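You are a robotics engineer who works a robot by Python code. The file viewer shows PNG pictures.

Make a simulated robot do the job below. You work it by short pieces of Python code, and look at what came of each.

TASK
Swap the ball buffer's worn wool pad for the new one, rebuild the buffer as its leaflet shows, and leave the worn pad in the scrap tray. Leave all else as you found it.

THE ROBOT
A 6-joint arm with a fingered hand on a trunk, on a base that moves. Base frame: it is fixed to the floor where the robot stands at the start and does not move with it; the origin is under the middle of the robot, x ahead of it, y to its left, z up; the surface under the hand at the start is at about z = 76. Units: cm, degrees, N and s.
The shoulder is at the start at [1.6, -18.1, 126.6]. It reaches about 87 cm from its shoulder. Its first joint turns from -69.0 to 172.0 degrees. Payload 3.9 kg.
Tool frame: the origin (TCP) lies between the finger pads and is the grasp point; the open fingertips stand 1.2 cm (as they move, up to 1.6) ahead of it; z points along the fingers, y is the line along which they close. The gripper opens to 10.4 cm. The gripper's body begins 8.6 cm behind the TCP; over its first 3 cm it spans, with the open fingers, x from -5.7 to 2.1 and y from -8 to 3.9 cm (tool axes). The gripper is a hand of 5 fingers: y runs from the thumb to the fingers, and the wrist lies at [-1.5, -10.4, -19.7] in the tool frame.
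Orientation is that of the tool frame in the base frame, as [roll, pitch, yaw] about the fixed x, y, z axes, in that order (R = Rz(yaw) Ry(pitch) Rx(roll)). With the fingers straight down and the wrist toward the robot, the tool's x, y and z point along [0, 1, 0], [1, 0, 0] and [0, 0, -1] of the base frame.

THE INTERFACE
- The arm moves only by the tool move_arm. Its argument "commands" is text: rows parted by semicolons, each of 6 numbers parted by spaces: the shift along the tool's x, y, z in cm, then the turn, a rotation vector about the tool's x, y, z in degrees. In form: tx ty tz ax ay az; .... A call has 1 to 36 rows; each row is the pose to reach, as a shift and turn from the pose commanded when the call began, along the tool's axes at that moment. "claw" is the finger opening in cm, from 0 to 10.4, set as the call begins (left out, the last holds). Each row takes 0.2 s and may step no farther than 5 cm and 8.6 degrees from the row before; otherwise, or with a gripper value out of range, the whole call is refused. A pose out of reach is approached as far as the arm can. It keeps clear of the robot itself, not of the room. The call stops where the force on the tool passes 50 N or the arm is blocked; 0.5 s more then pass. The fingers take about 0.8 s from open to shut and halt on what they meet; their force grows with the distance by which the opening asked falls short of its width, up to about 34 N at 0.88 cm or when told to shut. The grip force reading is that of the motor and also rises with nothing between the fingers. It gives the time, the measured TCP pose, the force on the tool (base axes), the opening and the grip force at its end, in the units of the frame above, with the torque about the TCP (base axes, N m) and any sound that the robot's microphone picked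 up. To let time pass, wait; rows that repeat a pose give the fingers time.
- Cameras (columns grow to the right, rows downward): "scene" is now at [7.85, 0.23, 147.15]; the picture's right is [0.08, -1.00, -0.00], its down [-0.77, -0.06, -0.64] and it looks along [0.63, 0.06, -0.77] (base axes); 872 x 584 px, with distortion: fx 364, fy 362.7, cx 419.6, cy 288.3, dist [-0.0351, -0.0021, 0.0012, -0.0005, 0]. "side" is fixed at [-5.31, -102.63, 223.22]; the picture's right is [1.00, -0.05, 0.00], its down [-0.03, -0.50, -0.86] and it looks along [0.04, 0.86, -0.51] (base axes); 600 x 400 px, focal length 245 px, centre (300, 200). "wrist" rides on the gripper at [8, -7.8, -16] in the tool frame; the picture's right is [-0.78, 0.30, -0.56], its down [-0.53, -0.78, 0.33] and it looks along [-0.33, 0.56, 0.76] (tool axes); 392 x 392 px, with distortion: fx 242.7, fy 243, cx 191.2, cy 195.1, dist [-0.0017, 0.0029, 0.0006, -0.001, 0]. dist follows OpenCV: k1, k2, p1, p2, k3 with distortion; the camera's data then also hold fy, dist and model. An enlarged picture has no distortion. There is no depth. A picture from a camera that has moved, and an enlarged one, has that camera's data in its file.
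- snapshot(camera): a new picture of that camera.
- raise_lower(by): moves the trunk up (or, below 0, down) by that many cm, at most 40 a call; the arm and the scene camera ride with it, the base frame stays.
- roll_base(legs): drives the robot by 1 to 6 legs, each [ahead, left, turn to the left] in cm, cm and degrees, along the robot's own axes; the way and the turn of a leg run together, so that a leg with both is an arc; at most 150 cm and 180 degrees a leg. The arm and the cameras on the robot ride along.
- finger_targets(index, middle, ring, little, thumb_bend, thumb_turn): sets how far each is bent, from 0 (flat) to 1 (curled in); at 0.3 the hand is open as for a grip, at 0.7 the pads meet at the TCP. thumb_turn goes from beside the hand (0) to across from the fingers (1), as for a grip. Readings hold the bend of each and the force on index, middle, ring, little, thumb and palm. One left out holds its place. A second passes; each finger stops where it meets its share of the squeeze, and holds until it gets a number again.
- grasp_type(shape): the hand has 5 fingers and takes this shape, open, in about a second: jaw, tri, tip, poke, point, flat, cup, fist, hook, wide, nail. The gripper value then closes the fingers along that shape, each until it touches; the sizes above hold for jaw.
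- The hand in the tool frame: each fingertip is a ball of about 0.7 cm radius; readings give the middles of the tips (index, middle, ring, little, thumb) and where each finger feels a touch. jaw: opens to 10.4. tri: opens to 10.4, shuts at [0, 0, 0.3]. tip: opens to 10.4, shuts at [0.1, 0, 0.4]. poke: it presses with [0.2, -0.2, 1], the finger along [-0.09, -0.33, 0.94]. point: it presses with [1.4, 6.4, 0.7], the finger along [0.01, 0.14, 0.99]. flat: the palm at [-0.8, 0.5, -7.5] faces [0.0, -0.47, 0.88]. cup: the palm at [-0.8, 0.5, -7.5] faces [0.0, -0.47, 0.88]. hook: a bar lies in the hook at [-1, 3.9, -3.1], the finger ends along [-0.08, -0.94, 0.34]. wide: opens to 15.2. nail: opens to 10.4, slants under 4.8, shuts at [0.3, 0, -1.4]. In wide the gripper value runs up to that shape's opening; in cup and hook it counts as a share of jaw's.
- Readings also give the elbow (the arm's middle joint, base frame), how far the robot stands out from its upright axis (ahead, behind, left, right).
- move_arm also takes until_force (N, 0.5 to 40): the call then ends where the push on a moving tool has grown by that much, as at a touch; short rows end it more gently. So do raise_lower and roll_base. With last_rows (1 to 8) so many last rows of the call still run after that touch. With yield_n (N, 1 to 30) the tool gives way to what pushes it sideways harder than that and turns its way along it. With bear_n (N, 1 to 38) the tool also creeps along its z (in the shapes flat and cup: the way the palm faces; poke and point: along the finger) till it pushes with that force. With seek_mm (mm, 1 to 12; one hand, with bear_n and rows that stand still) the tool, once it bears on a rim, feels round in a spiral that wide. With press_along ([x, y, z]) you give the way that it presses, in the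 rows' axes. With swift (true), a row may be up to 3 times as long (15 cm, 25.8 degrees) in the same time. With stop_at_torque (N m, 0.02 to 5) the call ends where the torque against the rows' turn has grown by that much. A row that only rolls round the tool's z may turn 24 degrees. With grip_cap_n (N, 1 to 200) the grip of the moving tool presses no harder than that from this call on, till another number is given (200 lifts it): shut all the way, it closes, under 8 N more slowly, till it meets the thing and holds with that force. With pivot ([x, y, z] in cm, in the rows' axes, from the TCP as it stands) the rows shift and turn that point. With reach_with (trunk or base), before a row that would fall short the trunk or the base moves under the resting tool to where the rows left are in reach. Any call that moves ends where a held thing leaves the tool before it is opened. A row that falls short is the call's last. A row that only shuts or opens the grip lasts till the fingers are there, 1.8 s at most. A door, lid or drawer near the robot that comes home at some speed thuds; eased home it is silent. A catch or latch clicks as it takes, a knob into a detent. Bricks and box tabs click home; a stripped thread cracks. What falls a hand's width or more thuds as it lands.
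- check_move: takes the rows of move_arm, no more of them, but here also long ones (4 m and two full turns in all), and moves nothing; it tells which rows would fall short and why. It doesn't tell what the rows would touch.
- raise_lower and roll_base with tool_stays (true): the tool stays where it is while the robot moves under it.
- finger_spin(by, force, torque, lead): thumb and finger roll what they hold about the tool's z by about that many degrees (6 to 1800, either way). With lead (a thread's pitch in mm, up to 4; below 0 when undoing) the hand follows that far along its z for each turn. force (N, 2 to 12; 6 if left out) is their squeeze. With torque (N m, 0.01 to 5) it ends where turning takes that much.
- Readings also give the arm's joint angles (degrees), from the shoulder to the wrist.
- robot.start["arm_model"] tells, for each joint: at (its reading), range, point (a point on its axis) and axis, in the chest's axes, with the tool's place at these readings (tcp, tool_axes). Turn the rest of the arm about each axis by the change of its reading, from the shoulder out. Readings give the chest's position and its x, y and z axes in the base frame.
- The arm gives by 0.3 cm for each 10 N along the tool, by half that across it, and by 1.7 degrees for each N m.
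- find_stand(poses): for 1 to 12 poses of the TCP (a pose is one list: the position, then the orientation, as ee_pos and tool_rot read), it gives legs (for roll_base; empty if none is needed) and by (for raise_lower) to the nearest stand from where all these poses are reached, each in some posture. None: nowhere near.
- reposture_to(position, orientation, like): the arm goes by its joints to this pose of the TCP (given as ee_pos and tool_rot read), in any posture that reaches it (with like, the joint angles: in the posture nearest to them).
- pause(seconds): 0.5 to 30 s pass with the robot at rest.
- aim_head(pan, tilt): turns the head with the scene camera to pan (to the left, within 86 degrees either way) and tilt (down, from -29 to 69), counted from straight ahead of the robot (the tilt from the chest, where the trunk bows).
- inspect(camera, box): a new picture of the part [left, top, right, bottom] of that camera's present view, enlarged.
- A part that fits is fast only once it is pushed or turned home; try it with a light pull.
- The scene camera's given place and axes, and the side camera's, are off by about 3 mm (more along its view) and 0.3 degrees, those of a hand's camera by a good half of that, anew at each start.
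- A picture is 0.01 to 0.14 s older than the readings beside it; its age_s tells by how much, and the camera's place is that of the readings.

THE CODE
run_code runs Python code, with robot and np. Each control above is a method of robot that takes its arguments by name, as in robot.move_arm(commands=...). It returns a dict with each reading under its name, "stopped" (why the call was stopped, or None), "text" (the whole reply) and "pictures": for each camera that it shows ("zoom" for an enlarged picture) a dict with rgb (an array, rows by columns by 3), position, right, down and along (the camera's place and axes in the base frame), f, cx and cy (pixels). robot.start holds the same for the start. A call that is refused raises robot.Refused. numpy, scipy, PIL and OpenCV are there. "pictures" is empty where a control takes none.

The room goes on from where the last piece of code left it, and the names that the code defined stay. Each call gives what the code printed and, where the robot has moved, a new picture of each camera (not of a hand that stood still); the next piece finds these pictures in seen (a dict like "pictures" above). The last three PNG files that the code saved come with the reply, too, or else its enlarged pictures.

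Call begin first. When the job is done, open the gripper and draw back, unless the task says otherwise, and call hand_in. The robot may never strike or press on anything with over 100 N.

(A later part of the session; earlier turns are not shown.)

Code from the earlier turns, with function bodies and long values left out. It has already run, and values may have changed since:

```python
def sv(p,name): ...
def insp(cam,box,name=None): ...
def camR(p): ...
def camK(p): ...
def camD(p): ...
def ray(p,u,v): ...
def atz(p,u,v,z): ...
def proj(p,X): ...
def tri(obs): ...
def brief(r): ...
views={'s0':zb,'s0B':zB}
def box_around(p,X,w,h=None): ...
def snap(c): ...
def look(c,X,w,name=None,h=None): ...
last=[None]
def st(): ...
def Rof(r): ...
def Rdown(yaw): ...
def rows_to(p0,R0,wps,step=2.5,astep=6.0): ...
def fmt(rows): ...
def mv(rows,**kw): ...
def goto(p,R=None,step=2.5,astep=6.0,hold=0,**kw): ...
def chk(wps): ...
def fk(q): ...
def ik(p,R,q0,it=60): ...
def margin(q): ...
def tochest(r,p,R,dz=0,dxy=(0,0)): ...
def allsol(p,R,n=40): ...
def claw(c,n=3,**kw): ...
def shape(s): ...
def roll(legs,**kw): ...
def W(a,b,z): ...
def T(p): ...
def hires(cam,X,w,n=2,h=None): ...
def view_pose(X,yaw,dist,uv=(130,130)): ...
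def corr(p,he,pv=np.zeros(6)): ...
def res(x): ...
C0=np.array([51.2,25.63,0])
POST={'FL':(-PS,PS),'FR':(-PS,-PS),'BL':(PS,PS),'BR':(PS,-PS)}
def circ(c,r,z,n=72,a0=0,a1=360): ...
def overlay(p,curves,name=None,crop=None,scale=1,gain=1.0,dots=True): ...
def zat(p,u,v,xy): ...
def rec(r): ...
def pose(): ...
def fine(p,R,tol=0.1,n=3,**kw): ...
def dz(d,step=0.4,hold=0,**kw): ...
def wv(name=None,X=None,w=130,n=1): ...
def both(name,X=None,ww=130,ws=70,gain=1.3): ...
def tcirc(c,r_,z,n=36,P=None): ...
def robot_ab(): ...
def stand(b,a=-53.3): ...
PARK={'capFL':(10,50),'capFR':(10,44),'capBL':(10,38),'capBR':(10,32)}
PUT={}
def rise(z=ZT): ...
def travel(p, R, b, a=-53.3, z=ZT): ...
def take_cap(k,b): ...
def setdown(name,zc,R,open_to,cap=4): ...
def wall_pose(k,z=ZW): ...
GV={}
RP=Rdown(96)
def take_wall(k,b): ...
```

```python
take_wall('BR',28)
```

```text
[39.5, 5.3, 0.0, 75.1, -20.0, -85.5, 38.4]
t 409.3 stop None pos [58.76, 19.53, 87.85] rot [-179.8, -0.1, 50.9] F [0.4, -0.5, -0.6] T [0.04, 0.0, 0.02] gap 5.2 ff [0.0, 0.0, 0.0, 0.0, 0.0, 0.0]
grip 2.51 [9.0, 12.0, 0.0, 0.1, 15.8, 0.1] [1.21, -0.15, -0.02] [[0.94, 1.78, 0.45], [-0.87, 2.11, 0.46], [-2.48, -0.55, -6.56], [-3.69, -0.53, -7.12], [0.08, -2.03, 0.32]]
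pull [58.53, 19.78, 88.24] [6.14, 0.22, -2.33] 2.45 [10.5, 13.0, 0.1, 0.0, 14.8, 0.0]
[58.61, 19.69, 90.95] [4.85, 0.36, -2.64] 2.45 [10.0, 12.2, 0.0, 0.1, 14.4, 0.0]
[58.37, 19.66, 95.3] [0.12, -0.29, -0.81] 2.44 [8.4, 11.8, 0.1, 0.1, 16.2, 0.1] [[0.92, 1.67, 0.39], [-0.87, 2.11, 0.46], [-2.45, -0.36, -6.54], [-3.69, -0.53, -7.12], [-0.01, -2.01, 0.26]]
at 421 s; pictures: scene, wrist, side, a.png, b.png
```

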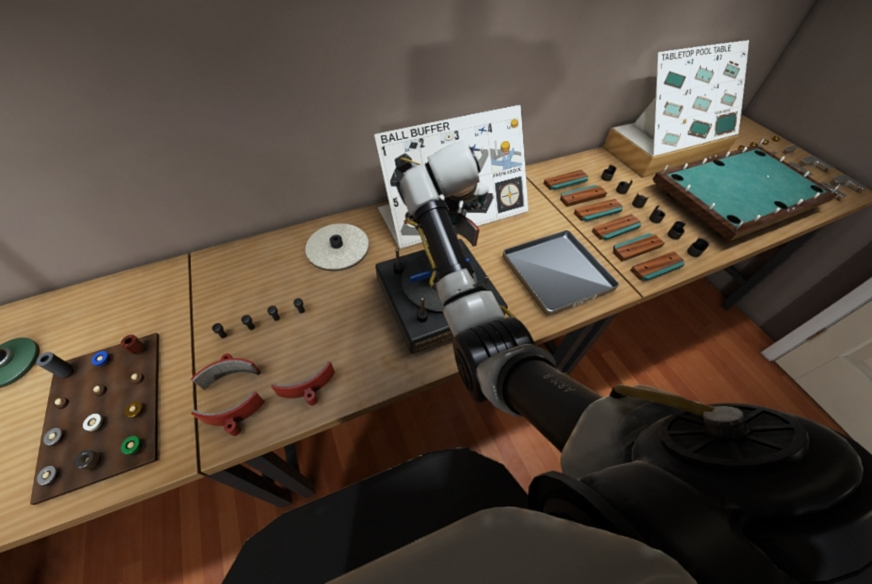

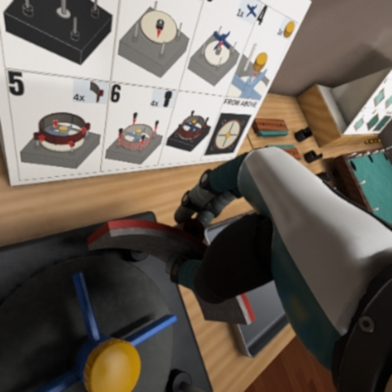

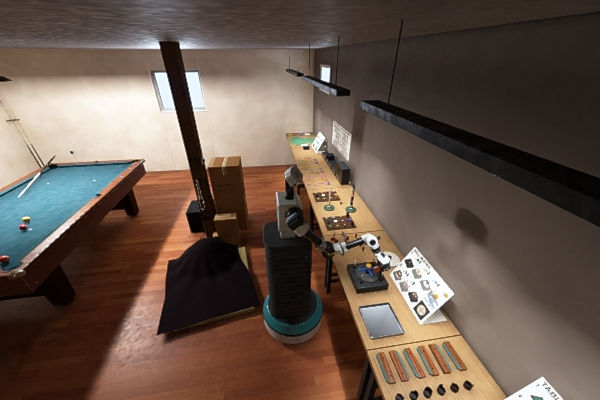

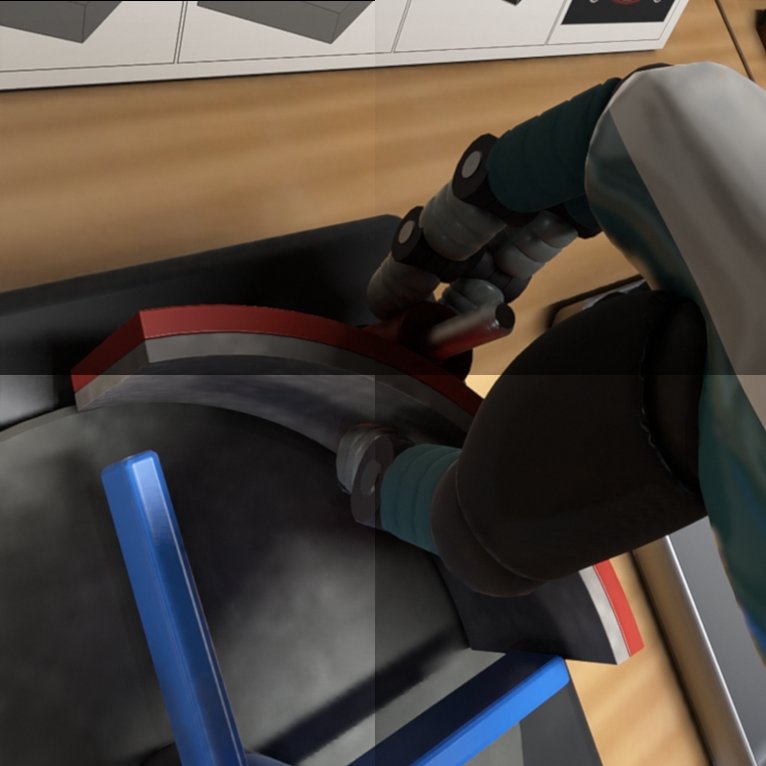

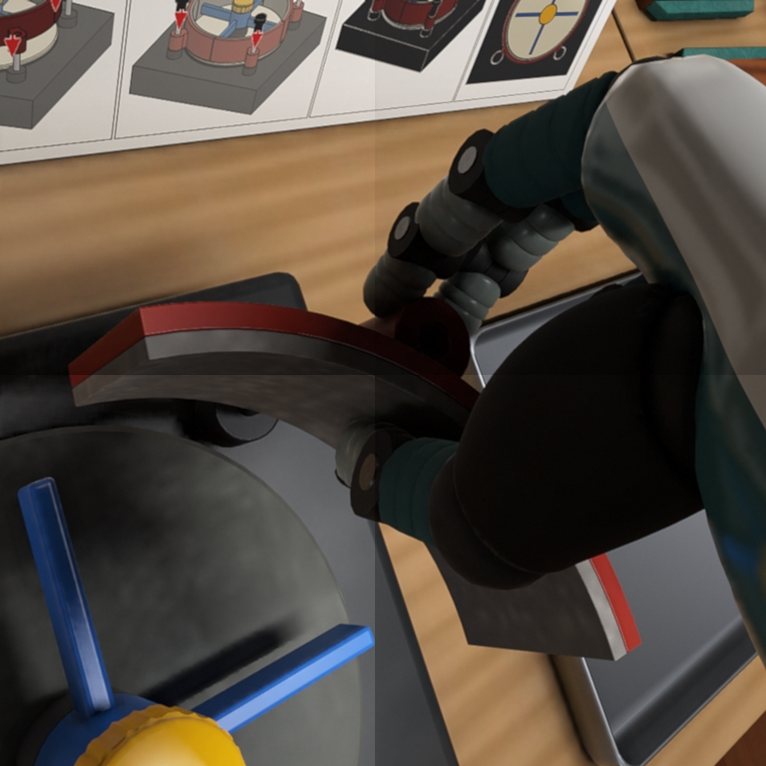

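```python
travel(W(*PARK['wallBR'],90),RP,61,a=-55,z=98); print(last[0]['joint angles'])
setdown('wallBR',78.7,RP,5.2); GV['BR_put']=wv('b.png',w=240,n=2)
dz(5.5,0.5,until_force=3); wv('c.png',X=PUT['wallBR'][0],w=240,n=2);
```

```text
[28.6, 6.8, 0.0, 98.6, 6.7, -89.6, 0.9]
STOP stopped in row 14: the force on the tool changed by as much as was asked; the commanded pose now lies on the row's line, as far along as the tool got
t 433.9 stop stopped in row 14: the force on the tool changed by as much as was asked; the commanded pose now lies on the row's line, as far along as the tool got pos [48.47, 60.09, 78.68] rot [179.8, 0.0, 96.2] F [-0.5, -0.9, -0.5] T [0.0, 0.01, -0.01] gap 2.34 ff [8.0, 12.1, 0.0, 0.1, 14.1, 0.0]
  seat [48.49, 60.1, 78.67] [-0.26, -0.11, 1.25]
at 441 s; pictures: scene, wrist, side, b.png, c.png
```

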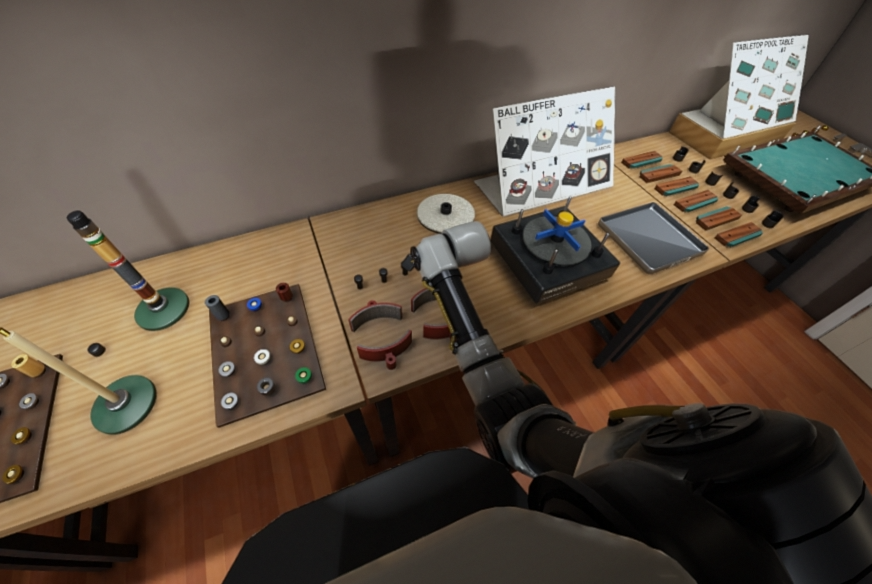

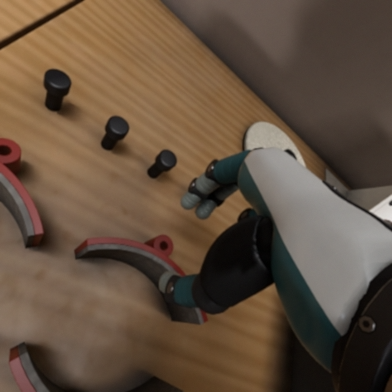

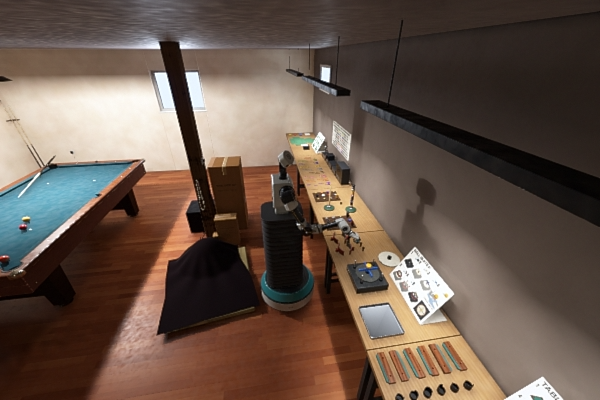

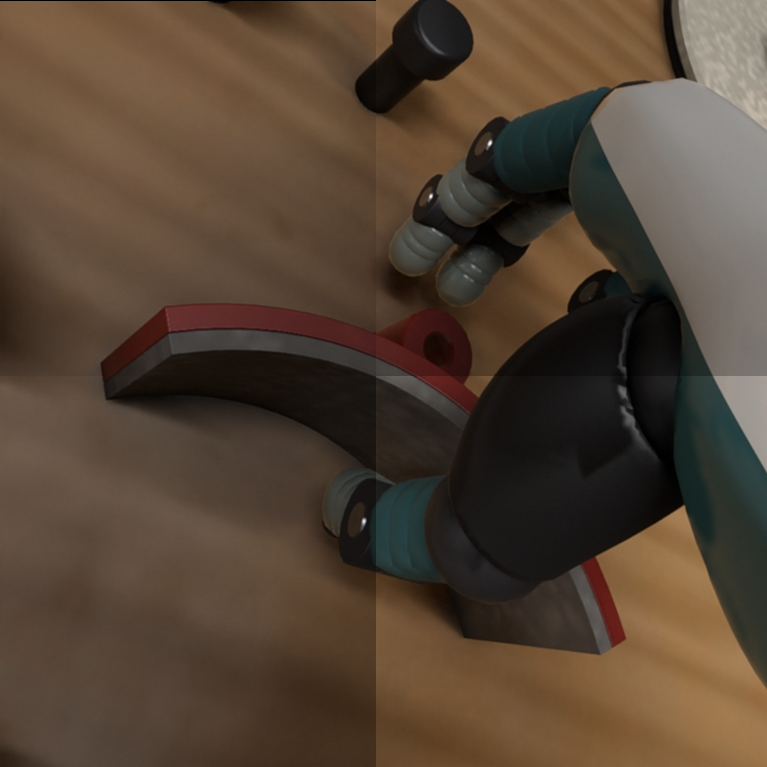

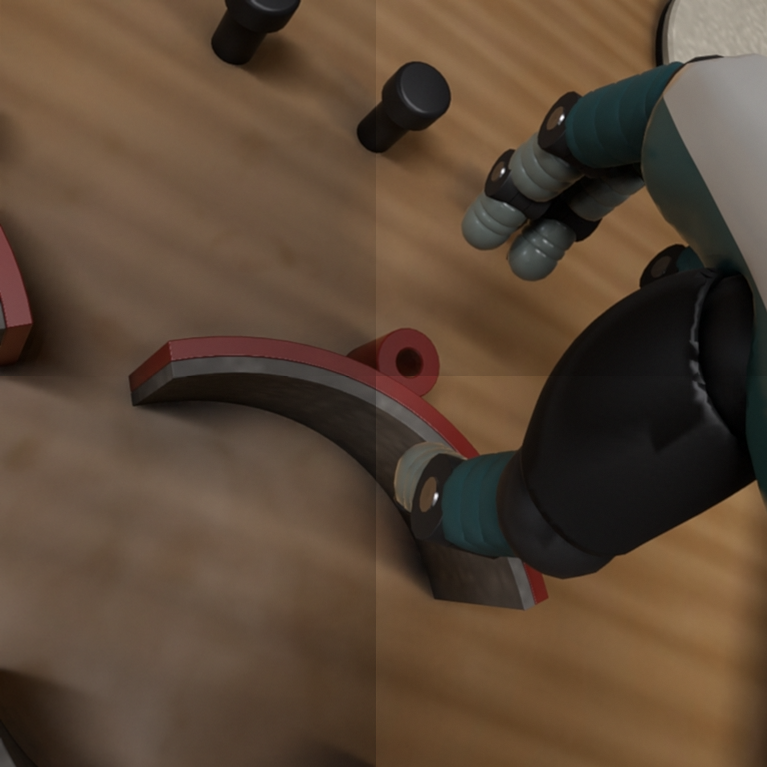

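```python
p,R=view_pose(W(0,0,88),96,34,(110,170)); travel(p,R,30,z=101); r=goto(p,R,hold=3); st()
views['w5']=hires('wrist',W(0,0,88),210,3)
cur=[]
for k in POST:
    c=W(*POST[k],0);cur+=[circ(c,0.25,90.45,12),circ(c,1.15,85.4,36)]
cur+=[circ(C0,1.75,92.0,48),circ(C0,1.75,90.6,48),circ(C0,8.6,85.0,120)]
overlay(views['w5'],cur,'a.png',gain=1.4);
```

```text
at 450 s; pictures: scene, wrist, side, a.png
```

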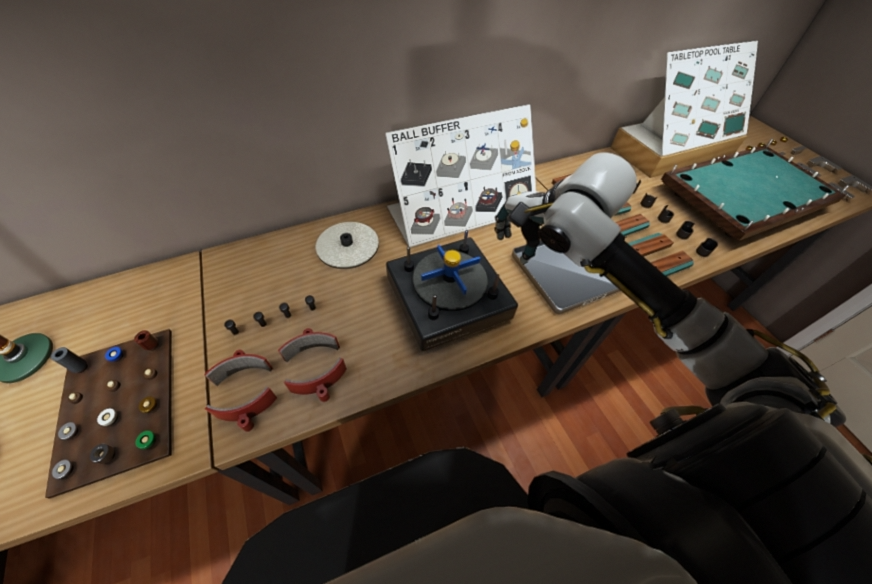

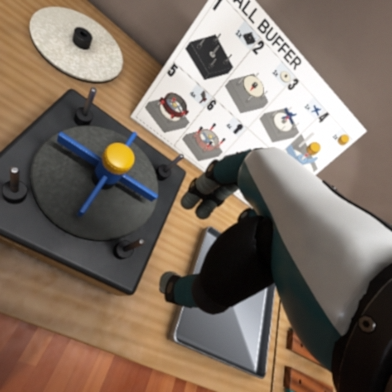

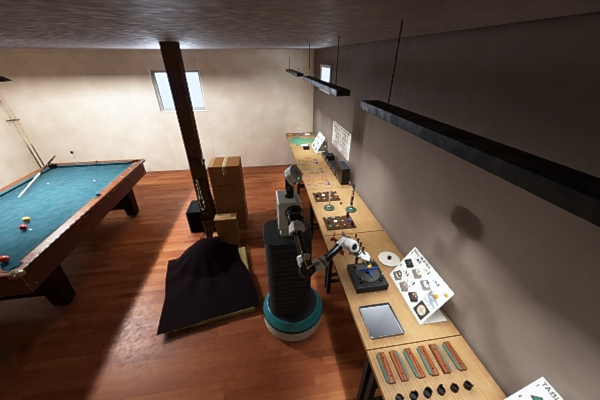

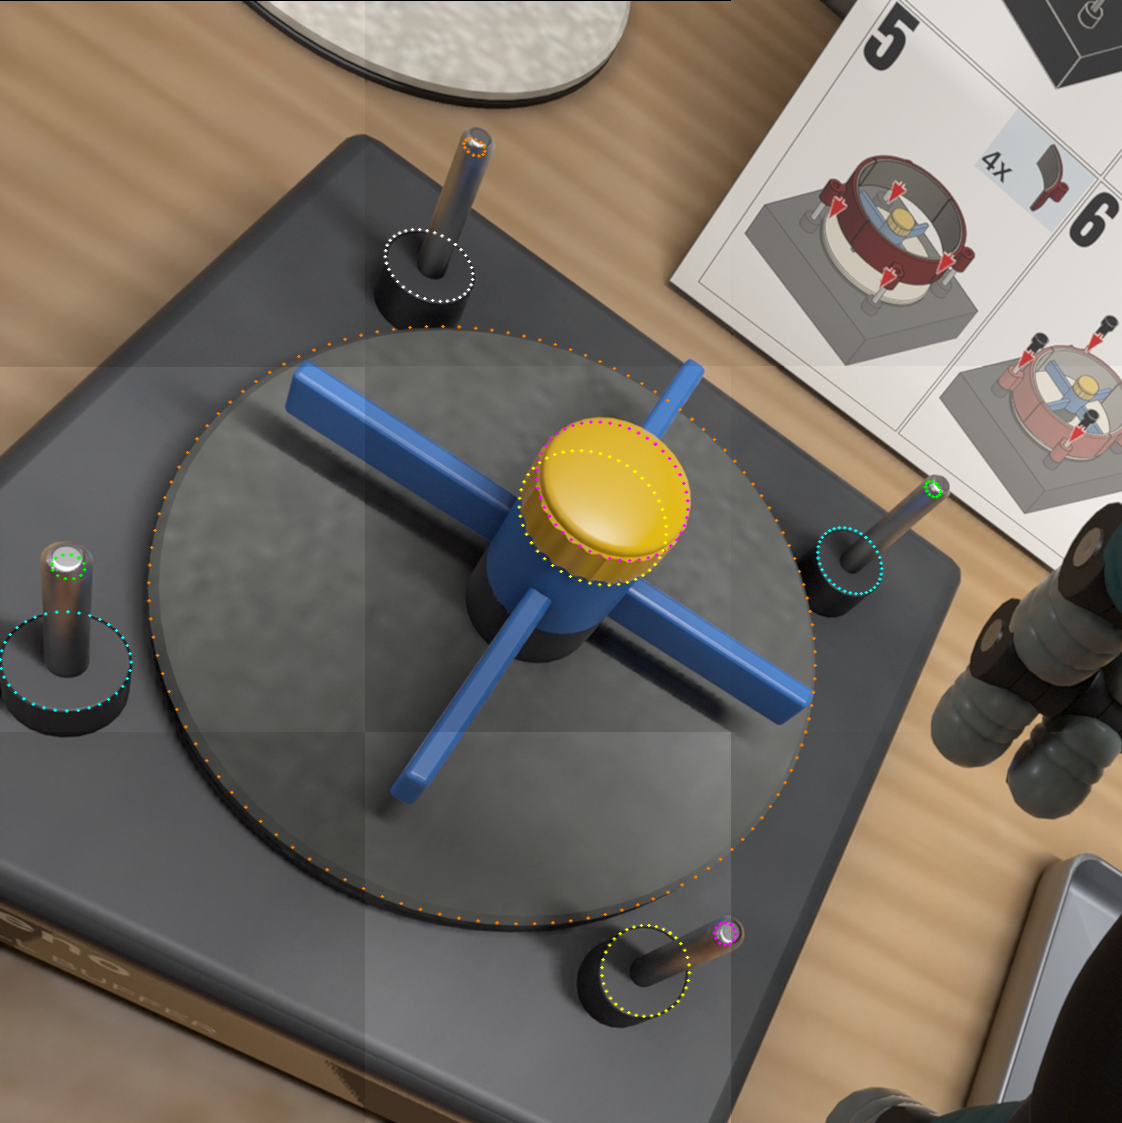

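```python
ZN=91.7
pN=W(0,0,ZN)
print(chk([(pN,Rdown(y)) for y in (96,60,40,20,100,140,160,175,190)])[:400])
R=Rdown(55); claw(5.4,1)
goto(pN+[0,0,6],R); goto(pN+[0,0,2.5],R,step=1); fine(pN+[0,0,2.5],R); r=dz(-2.5,0.4,until_force=4); fine(pN,R); brief(last[0])
r=claw(0,6,grip_cap_n=20); print('grip',r['finger_gap'],r['finger forces'],r['mean force'],r['fingertips'])
wv('a.png',w=150,n=2)
r=dz(0.4,0.1,hold=2,until_force=8); print(r['text'])
wv('b.png',w=150,n=2);
```

```text
every row is in reach
fingertips at the last pose, as now bent (base frame): [[49.8, 28.8, 91.4], [51.4, 29.1, 91.4], [53.8, 25.4, 97.3], [54.9, 25.5, 98.0], [51.8, 22.3, 91.5]]
t 460.9 stop None pos [51.09, 25.8, 91.71] rot [-179.4, -0.4, 54.8] F [0.4, 0.3, 0.0] T [-0.04, -0.01, 0.0] gap 5.28 ff [0.0, 0.0, 0.0, 0.0, 0.0, 0.0]
grip 2.64 [8.8, 8.3, 0.0, 0.1, 15.7, 0.0] [0.52, -0.61, 0.02] [[0.78, 2.0, 0.46], [-1.0, 1.98, 0.39], [-2.5, -0.44, -6.58], [-3.74, -0.5, -7.09], [-0.1, -2.11, 0.3]]
STOP stopped in row 6: the force on the tool changed by as much as was asked; the commanded pose now lies on the row's line, as far along as the tool got
t: 465.7
ee_pos: [51.13, 25.81, 91.7]
tool_rot: [-179.7, -0.4, 54.8]
ft_force: [1.0, 1.7, -0.3]
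mean force: [0.59, 2.4, -6.51]
ft_torque: [0.01, -0.09, 0.03]
finger_gap: 2.57
finger_force: 20.5
shape: tri
bend: [0.61, 0.6, 1.0, 1.0, 0.58, 1.0]
finger forces: [9.5, 8.4, 0.0, 0.0, 17.7, 0.0]
fingertips: [[0.78, 2.0, 0.46], [-1.0, 1.98, 0.39], [-2.57, -0.45, -6.62], [-3.74, -0.5, -7.09], [-0.05, -2.07, 0.18]]
touch: [[0.6, 1.51, 0.35], [-0.7, 1.59, 0.34], -, -, [0.02, -1.66, 0.21]]
joint angles: [22.2, 1.2, 0.0, 92.0, -21.8, -84.4, 37.2]
elbow: [12.93, 33.32, 100.08]
joints allow a turn about the tool's z of: [80.0, -160.0]
trunk travel left (down, up): [-39.9, 5.8]
robot x, y, heading: [-4.96, 50.57, 5.6]
stands out: [58.1, 29.3, 29.1, 36.6]
chest position: [-7.39, 49.86, 129.61]
chest axes: [[0.995, 0.0994, -0.0117], [-0.0993, 0.9951, 0.0021], [0.0118, -0.0009, 0.9999]]
head pan, tilt: [-22.0, 52.0]
stopped in row 6: the force on the tool changed by as much as was asked; the commanded pose now lies on the row's line, as far along as the tool got
at 466 s; pictures: scene, wrist, side, a.png, b.png
```

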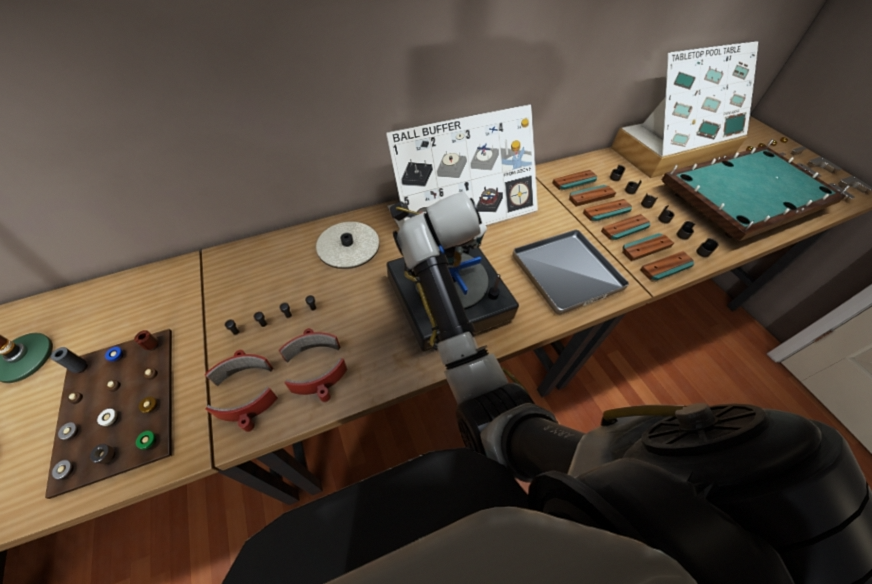

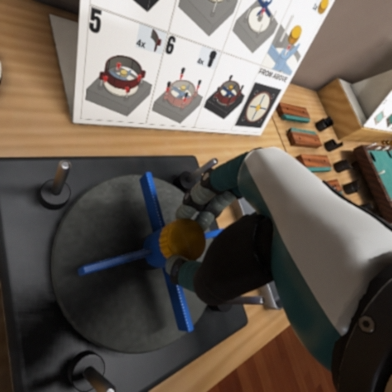

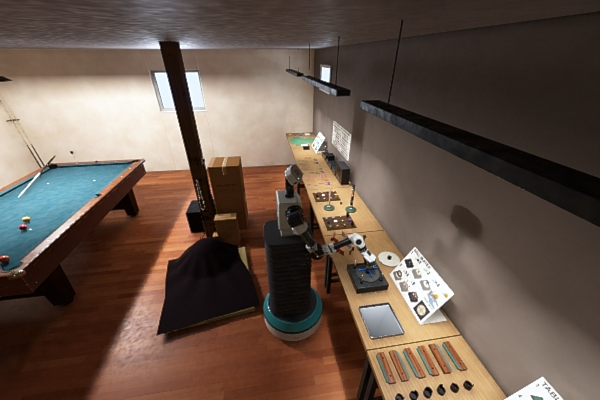

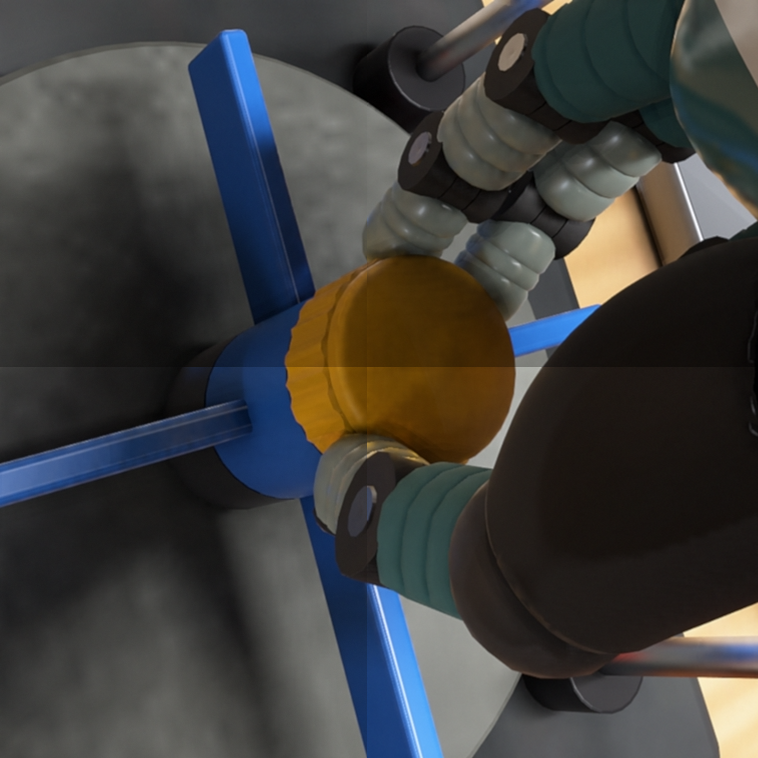

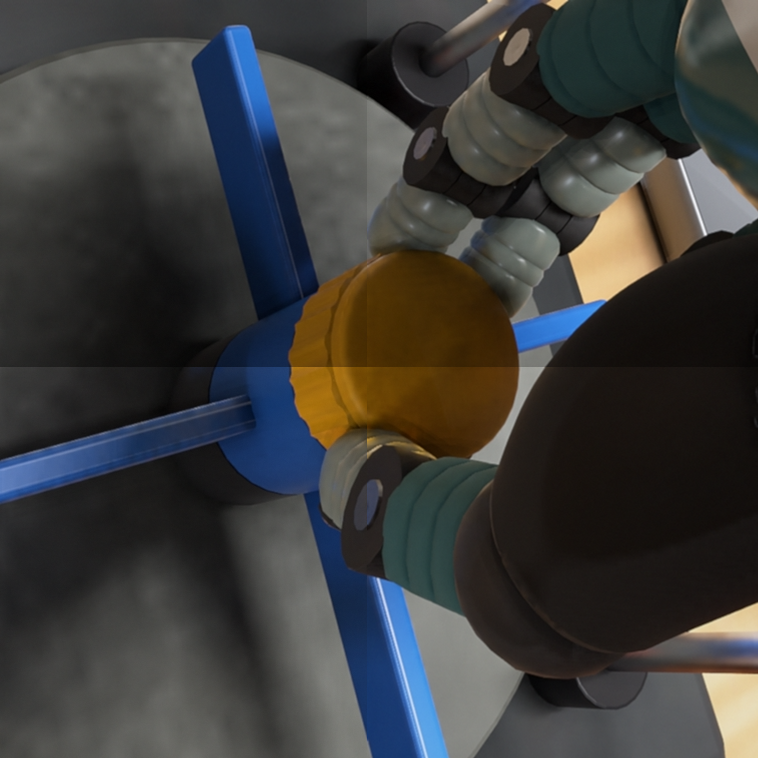

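```python
def turn(deg,step=4,lift=0,hold=2,**kw):
    # deg>0: anticlockwise seen from above
    n=max(1,int(np.ceil(abs(deg)/step)));R=Rof(last[0]);ax=R.T@[0,0,1.]
    rows=[np.r_[ax*lift*i/n,ax*deg*i/n] for i in range(1,n+1)]
    r=mv(rows+[rows[-1]]*hold,**kw)
    if r['stopped']: print('STOP',r['stopped'])
    return r
def tb(r): print(r['ee_pos'],r['tool_rot'],'F',r.get('mean force',r['ft_force']),'T',r['ft_torque'],'gap',r['finger_gap'],r['finger forces'],[l for l in r['text'].split('\n') if 'sound' in l or 'heard' in l])
for i in range(5):
    r=turn(5,1.7,stop_at_torque=0.6); tb(r)
    if r['stopped']: break
print(r['fingertips'])
wv('a.png',w=150,n=2);
```

```text
[51.09, 25.78, 91.69] [-179.5, -0.2, 59.6] F [0.89, -0.99, 0.18] T [-0.02, -0.09, -0.16] gap 2.63 [9.4, 10.4, 0.0, 0.0, 17.9, 0.0] []
[51.12, 25.77, 91.69] [-179.5, -0.4, 64.2] F [0.27, -0.83, -0.04] T [-0.09, -0.01, -0.23] gap 2.62 [8.2, 9.6, 0.1, 0.1, 18.8, 0.0] []
[51.05, 25.65, 91.73] [-179.4, -0.3, 69.5] F [-1.0, -0.76, -0.26] T [-0.08, -0.11, -0.22] gap 2.57 [6.6, 11.0, 0.0, 0.0, 19.8, 0.0] []
[51.04, 25.66, 91.74] [-179.7, -0.4, 74.5] F [-0.36, 2.07, -1.04] T [-0.03, -0.07, -0.17] gap 2.56 [7.0, 10.2, 0.0, 0.0, 18.4, 0.0] []
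[51.03, 25.64, 91.72] [-179.8, -0.4, 79.8] F [0.37, 3.43, -0.16] T [0.0, -0.05, -0.11] gap 2.53 [8.7, 10.3, 0.0, 0.0, 18.5, 0.0] []
[[0.87, 1.7, 0.31], [-0.9, 1.98, 0.36], [-2.57, -0.45, -6.62], [-3.74, -0.5, -7.09], [-0.1, -2.2, 0.25]]
at 472 s; pictures: scene, wrist, side, a.png
```

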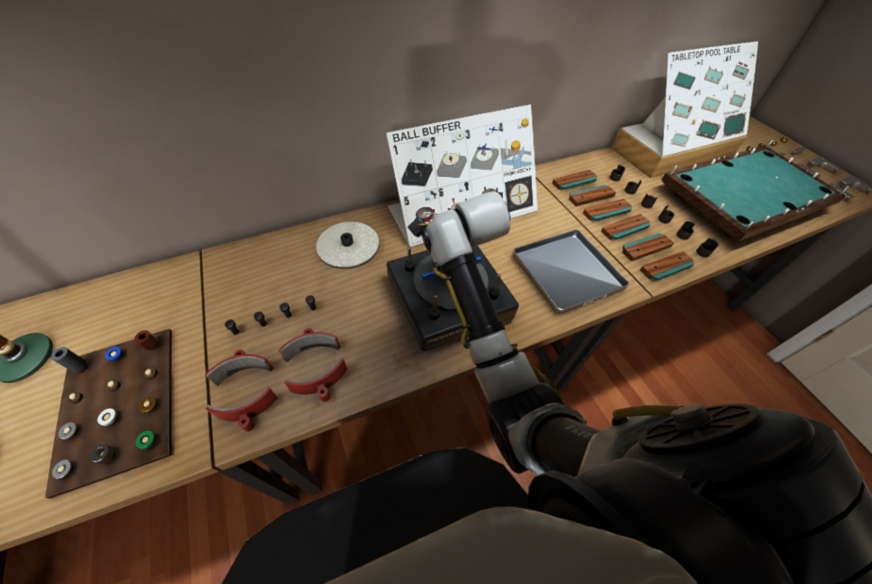

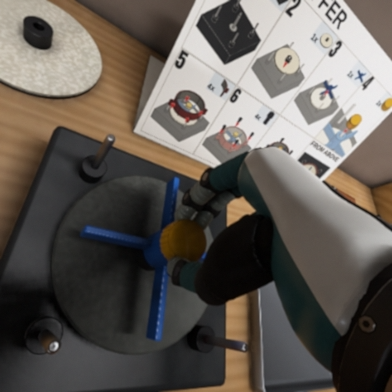

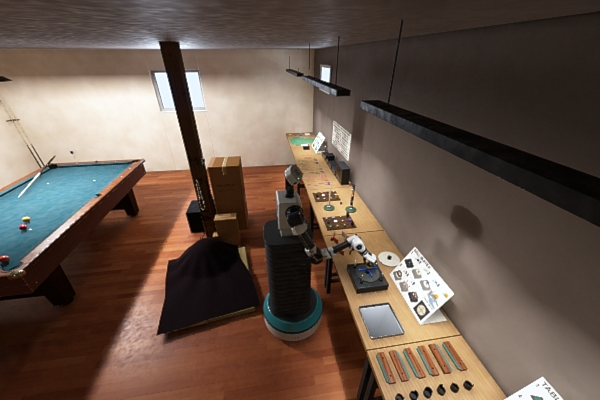

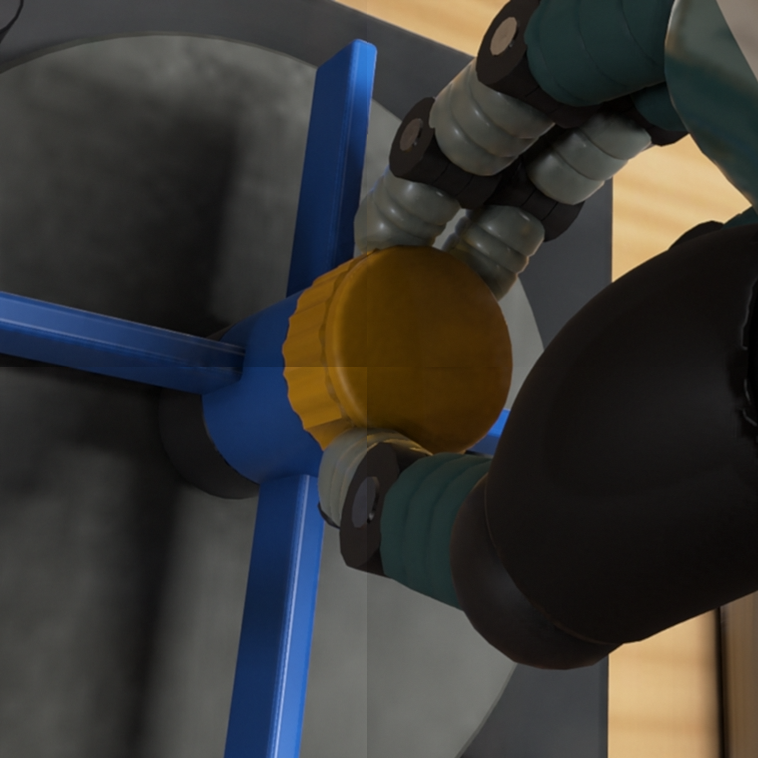

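```python
tot=25
for i in range(4):
    r=turn(20,4,lift=0.01,stop_at_torque=0.5); tb(r); tot+=20
    if r['stopped']: break
print(r['fingertips'],r['joint angles'],r['elbow'])
wv('a.png',w=150,n=2);
```

```text
[50.98, 25.72, 91.69] [-179.6, -0.2, 99.9] F [-0.82, 2.19, -0.33] T [-0.02, -0.05, -0.05] gap 2.6 [8.7, 9.7, 0.1, 0.0, 18.2, 0.0] []
[51.01, 25.69, 91.72] [-179.6, -0.3, 119.7] F [-1.31, -0.9, 0.16] T [0.04, -0.04, -0.04] gap 2.66 [5.4, 6.4, 0.0, 0.0, 13.4, 0.0] []
[50.93, 25.67, 91.73] [-179.8, -0.6, 139.7] F [-2.3, -0.81, -0.65] T [0.01, 0.02, -0.06] gap 2.57 [7.2, 8.9, 0.0, 0.1, 17.8, 0.1] []
[51.08, 25.67, 91.69] [-179.8, -0.7, 159.8] F [-2.99, -1.48, -1.76] T [0.04, -0.02, -0.03] gap 2.55 [7.2, 8.5, 0.0, 0.0, 18.1, 0.1] []
[[0.88, 1.74, 0.37], [-0.95, 2.06, 0.37], [-2.57, -0.45, -6.62], [-3.74, -0.5, -7.09], [0.12, -2.19, 0.3]] [33.9, 23.4, 0.0, 78.5, 55.5, -96.9, -59.8] [18.79, 21.45, 106.02]
at 479 s; pictures: scene, wrist, side, a.png
```

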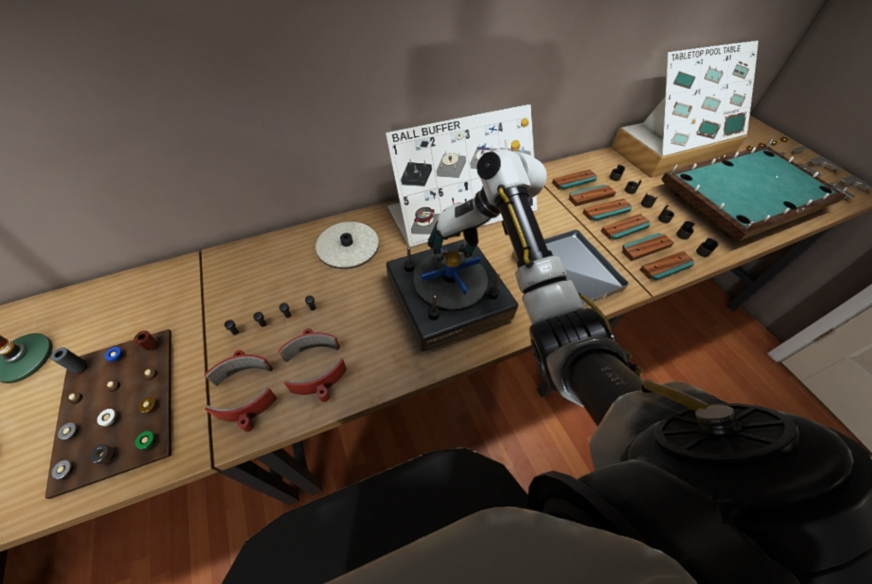

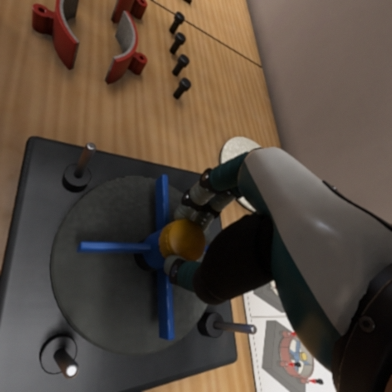

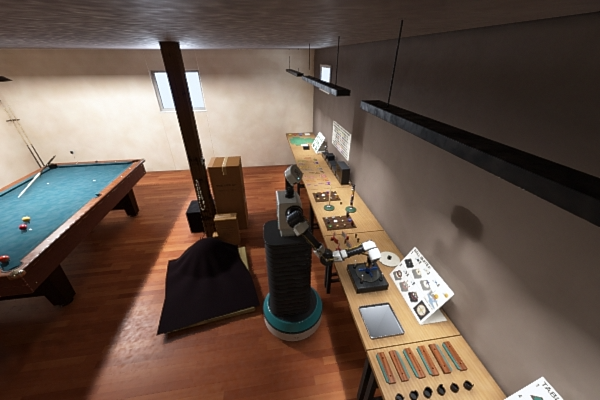

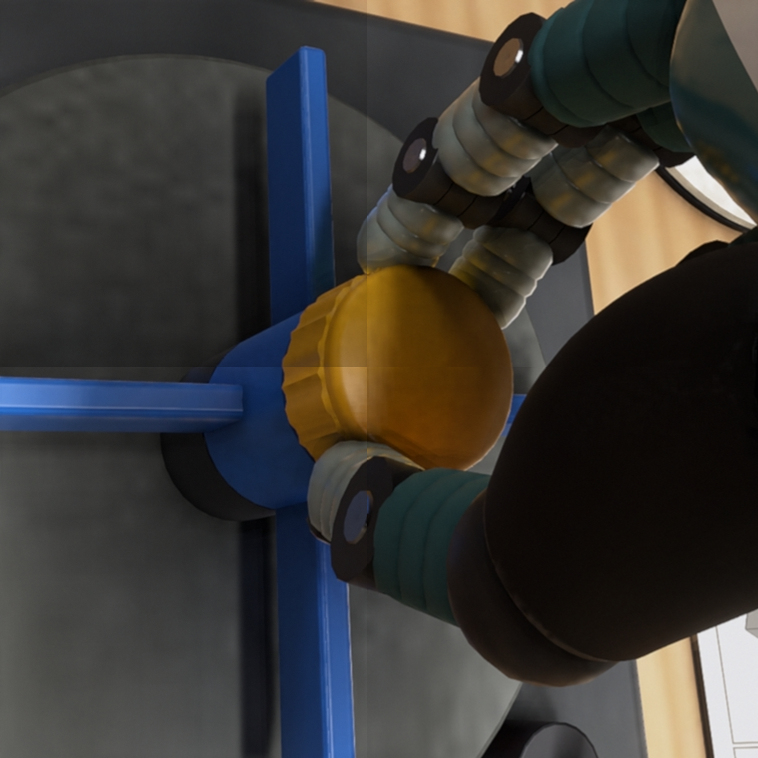

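```python
def pulltest(d=0.45,f=5):
    z0=pose()[0][2]; r=dz(d,0.09,hold=3,until_force=f)
    return (not r['stopped']) and r['mean force'][2]>-2.0, r
def regrip(yaw,z,cap=14):
    claw(5.2,3); y0=last[0]['tool_rot'][2]
    goto(W(0,0,z),Rdown(yaw),astep=8); fine(W(0,0,z),Rdown(yaw),tol=0.1)
    r=claw(0,5,grip_cap_n=cap); return r
off=False
for s_ in range(4):
    r=regrip(45,ZN+0.2*tot/360); tb(r)
    for j in range(2):
        r=turn(60,5,lift=0.2/6,stop_at_torque=0.4); tb(r); tot+=60
    off,r=pulltest(); print('tot',tot,'off',off,r['ee_pos'],r.get('mean force'))
    if off: break
both('a.png',ww=150,ws=50);
```

```text
[51.33, 25.55, 91.73] [179.8, -0.1, 45.0] F [0.35, -0.45, -0.01] T [-0.02, 0.01, 0.01] gap 2.75 [4.4, 5.2, 0.0, 0.0, 8.4, 0.0] []
[51.3, 25.62, 91.75] [-180.0, 0.0, 105.2] F [-0.65, -0.53, -0.42] T [0.0, 0.04, -0.03] gap 2.69 [3.5, 5.0, 0.0, 0.0, 9.2, 0.0] []
[51.07, 25.6, 91.76] [179.8, -0.1, 165.1] F [-4.92, -0.56, 0.64] T [0.02, 0.01, -0.03] gap 2.55 [5.9, 6.3, 0.0, 0.0, 13.5, 0.0] []
STOP stopped in row 6: the force on the tool changed by as much as was asked; the commanded pose now lies on the row's line, as far along as the tool got
tot 225 off False [51.04, 25.59, 91.78] None
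[51.31, 25.62, 91.87] [180.0, -0.1, 45.0] F [0.74, -0.45, 0.07] T [-0.02, -0.09, -0.02] gap 2.46 [7.9, 6.6, 0.0, 0.1, 12.2, 0.0] []
[51.23, 25.68, 91.87] [179.7, -0.1, 105.3] F [-0.08, 4.61, -0.06] T [0.01, -0.03, -0.03] gap 2.7 [7.4, 6.5, 0.0, 0.0, 13.0, 0.0] []
[50.93, 25.58, 91.73] [180.0, -0.3, 165.3] F [-3.38, 2.44, -0.37] T [0.08, -0.04, -0.03] gap 2.71 [7.8, 7.2, 0.0, 0.0, 12.7, 0.0] []
STOP stopped in row 5: the force on the tool changed by as much as was asked; the commanded pose now lies on the row's line, as far along as the tool got
tot 345 off False [50.9, 25.59, 91.72] None
[51.24, 25.45, 91.81] [-179.8, 0.0, 45.2] F [0.72, 0.22, -0.08] T [-0.03, 0.02, 0.02] gap 2.57 [4.8, 5.6, 0.1, 0.0, 10.0, 0.1] []
[51.09, 25.67, 91.82] [-179.7, -0.1, 105.4] F [0.22, 4.45, 0.54] T [0.03, -0.03, -0.04] gap 2.54 [7.2, 7.6, 0.1, 0.0, 14.0, 0.1] []
[51.15, 25.56, 91.9] [-179.5, -0.3, 165.4] F [-3.41, 3.93, 0.43] T [0.07, 0.01, -0.04] gap 2.54 [8.0, 7.7, 0.0, 0.1, 13.2, 0.0] []
STOP stopped in row 6: the force on the tool changed by as much as was asked; the commanded pose now lies on the row's line, as far along as the tool got
tot 465 off False [50.9, 25.67, 91.85] None
[51.22, 25.52, 91.99] [179.7, -0.1, 45.0] F [-0.32, 0.22, -0.08] T [-0.03, -0.01, 0.01] gap 2.72 [5.8, 6.5, 0.0, 0.0, 13.2, 0.0] []
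[51.19, 25.52, 92.01] [-180.0, -0.1, 105.0] F [-0.72, -0.67, -0.11] T [0.02, -0.01, -0.05] gap 2.65 [5.5, 6.4, 0.1, 0.1, 12.9, 0.0] []
[51.19, 25.5, 92.03] [180.0, -0.4, 165.1] F [-2.22, -0.73, -0.34] T [0.02, -0.01, -0.01] gap 2.61 [5.7, 6.2, 0.1, 0.0, 13.0, 0.1] []
STOP stopped in row 5: the force on the tool changed by as much as was asked; the commanded pose now lies on the row's line, as far along as the tool got
tot 585 off False [51.15, 25.49, 92.0] None
at 545 s; pictures: scene, wrist, side, a.png
```

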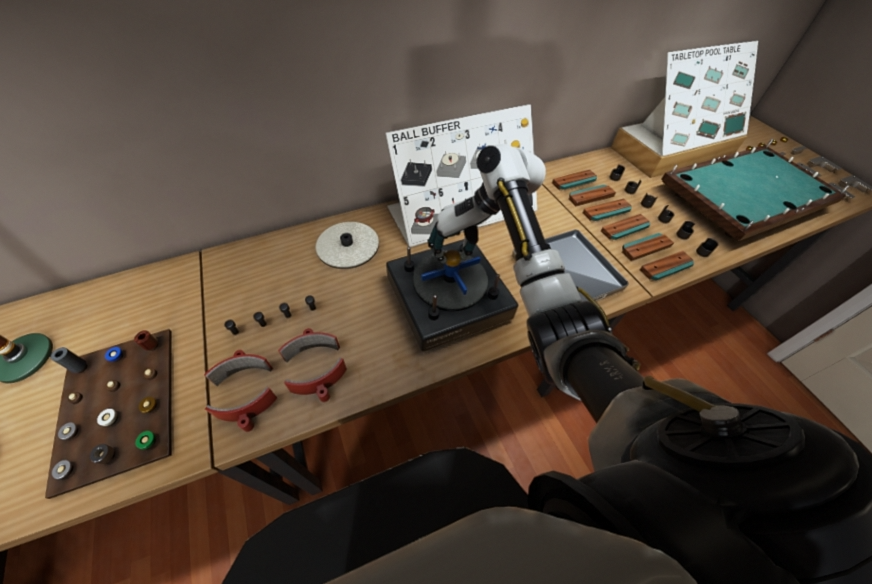

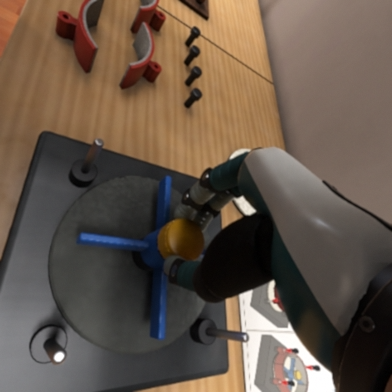

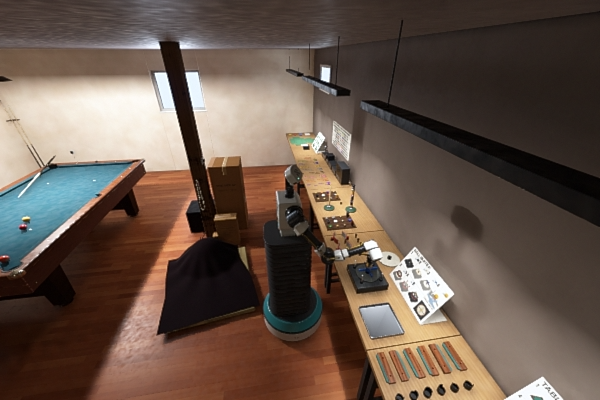

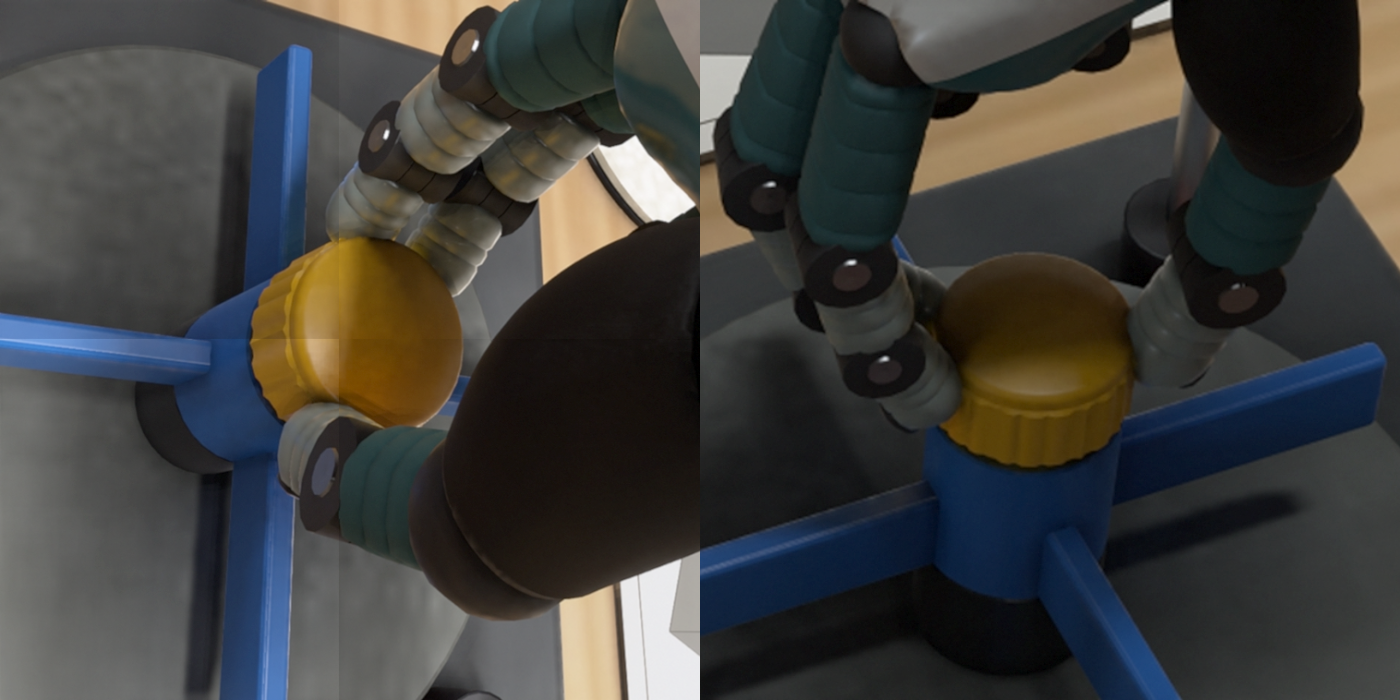

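```python
for s_ in range(5):
    r=regrip(45,ZN+0.2*tot/360)
    for j in range(2):
        r=turn(60,5,lift=0.2/6,stop_at_torque=0.4); tot+=60
    tb(r)
    off,r=pulltest(); print('tot',tot,'off',off,r['ee_pos'],r.get('mean force'))
    if off: break
both('a.png',ww=150,ws=50);
```

```text
[51.08, 25.67, 92.07] [179.7, -0.1, 165.6] F [-6.0, 5.02, 0.19] T [0.05, 0.01, -0.06] gap 2.46 [9.0, 6.8, 0.1, 0.0, 12.5, 0.0] []
STOP stopped in row 5: the force on the tool changed by as much as was asked; the commanded pose now lies on the row's line, as far along as the tool got
tot 705 off False [51.04, 25.69, 92.07] None
[51.06, 25.67, 91.93] [180.0, 0.3, 165.2] F [-1.84, 2.24, -0.39] T [0.09, 0.02, -0.02] gap 2.39 [7.7, 6.0, 0.0, 0.0, 12.3, 0.1] []
STOP stopped in row 5: the force on the tool changed by as much as was asked; the commanded pose now lies on the row's line, as far along as the tool got
tot 825 off False [51.09, 25.57, 92.13] None
[51.08, 25.63, 92.1] [179.9, -0.8, 165.2] F [-5.59, 0.55, 0.08] T [0.08, -0.02, -0.04] gap 2.42 [7.2, 7.0, 0.0, 0.1, 15.2, 0.0] []
STOP stopped in row 6: the force on the tool changed by as much as was asked; the commanded pose now lies on the row's line, as far along as the tool got
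tot 945 off False [51.1, 25.65, 92.12] None
[51.04, 25.82, 92.18] [179.2, 0.0, 165.1] F [-5.38, 2.32, 0.39] T [0.05, 0.03, -0.02] gap 2.44 [9.6, 4.9, 0.0, 0.0, 13.2, 0.0] []
STOP stopped in row 6: the force on the tool changed by as much as was asked; the commanded pose now lies on the row's line, as far along as the tool got
tot 1065 off False [51.0, 25.62, 92.15] None
[50.95, 25.63, 92.3] [179.6, 0.1, 164.9] F [-6.57, 0.75, 0.02] T [0.05, -0.03, -0.09] gap 2.53 [6.6, 7.4, 0.1, 0.1, 13.9, 0.0] []
STOP stopped in row 4: the force on the tool changed by as much as was asked; the commanded pose now lies on the row's line, as far along as the tool got
tot 1185 off False [50.92, 25.63, 92.31] None
at 634 s; pictures: scene, wrist, side, a.png
```

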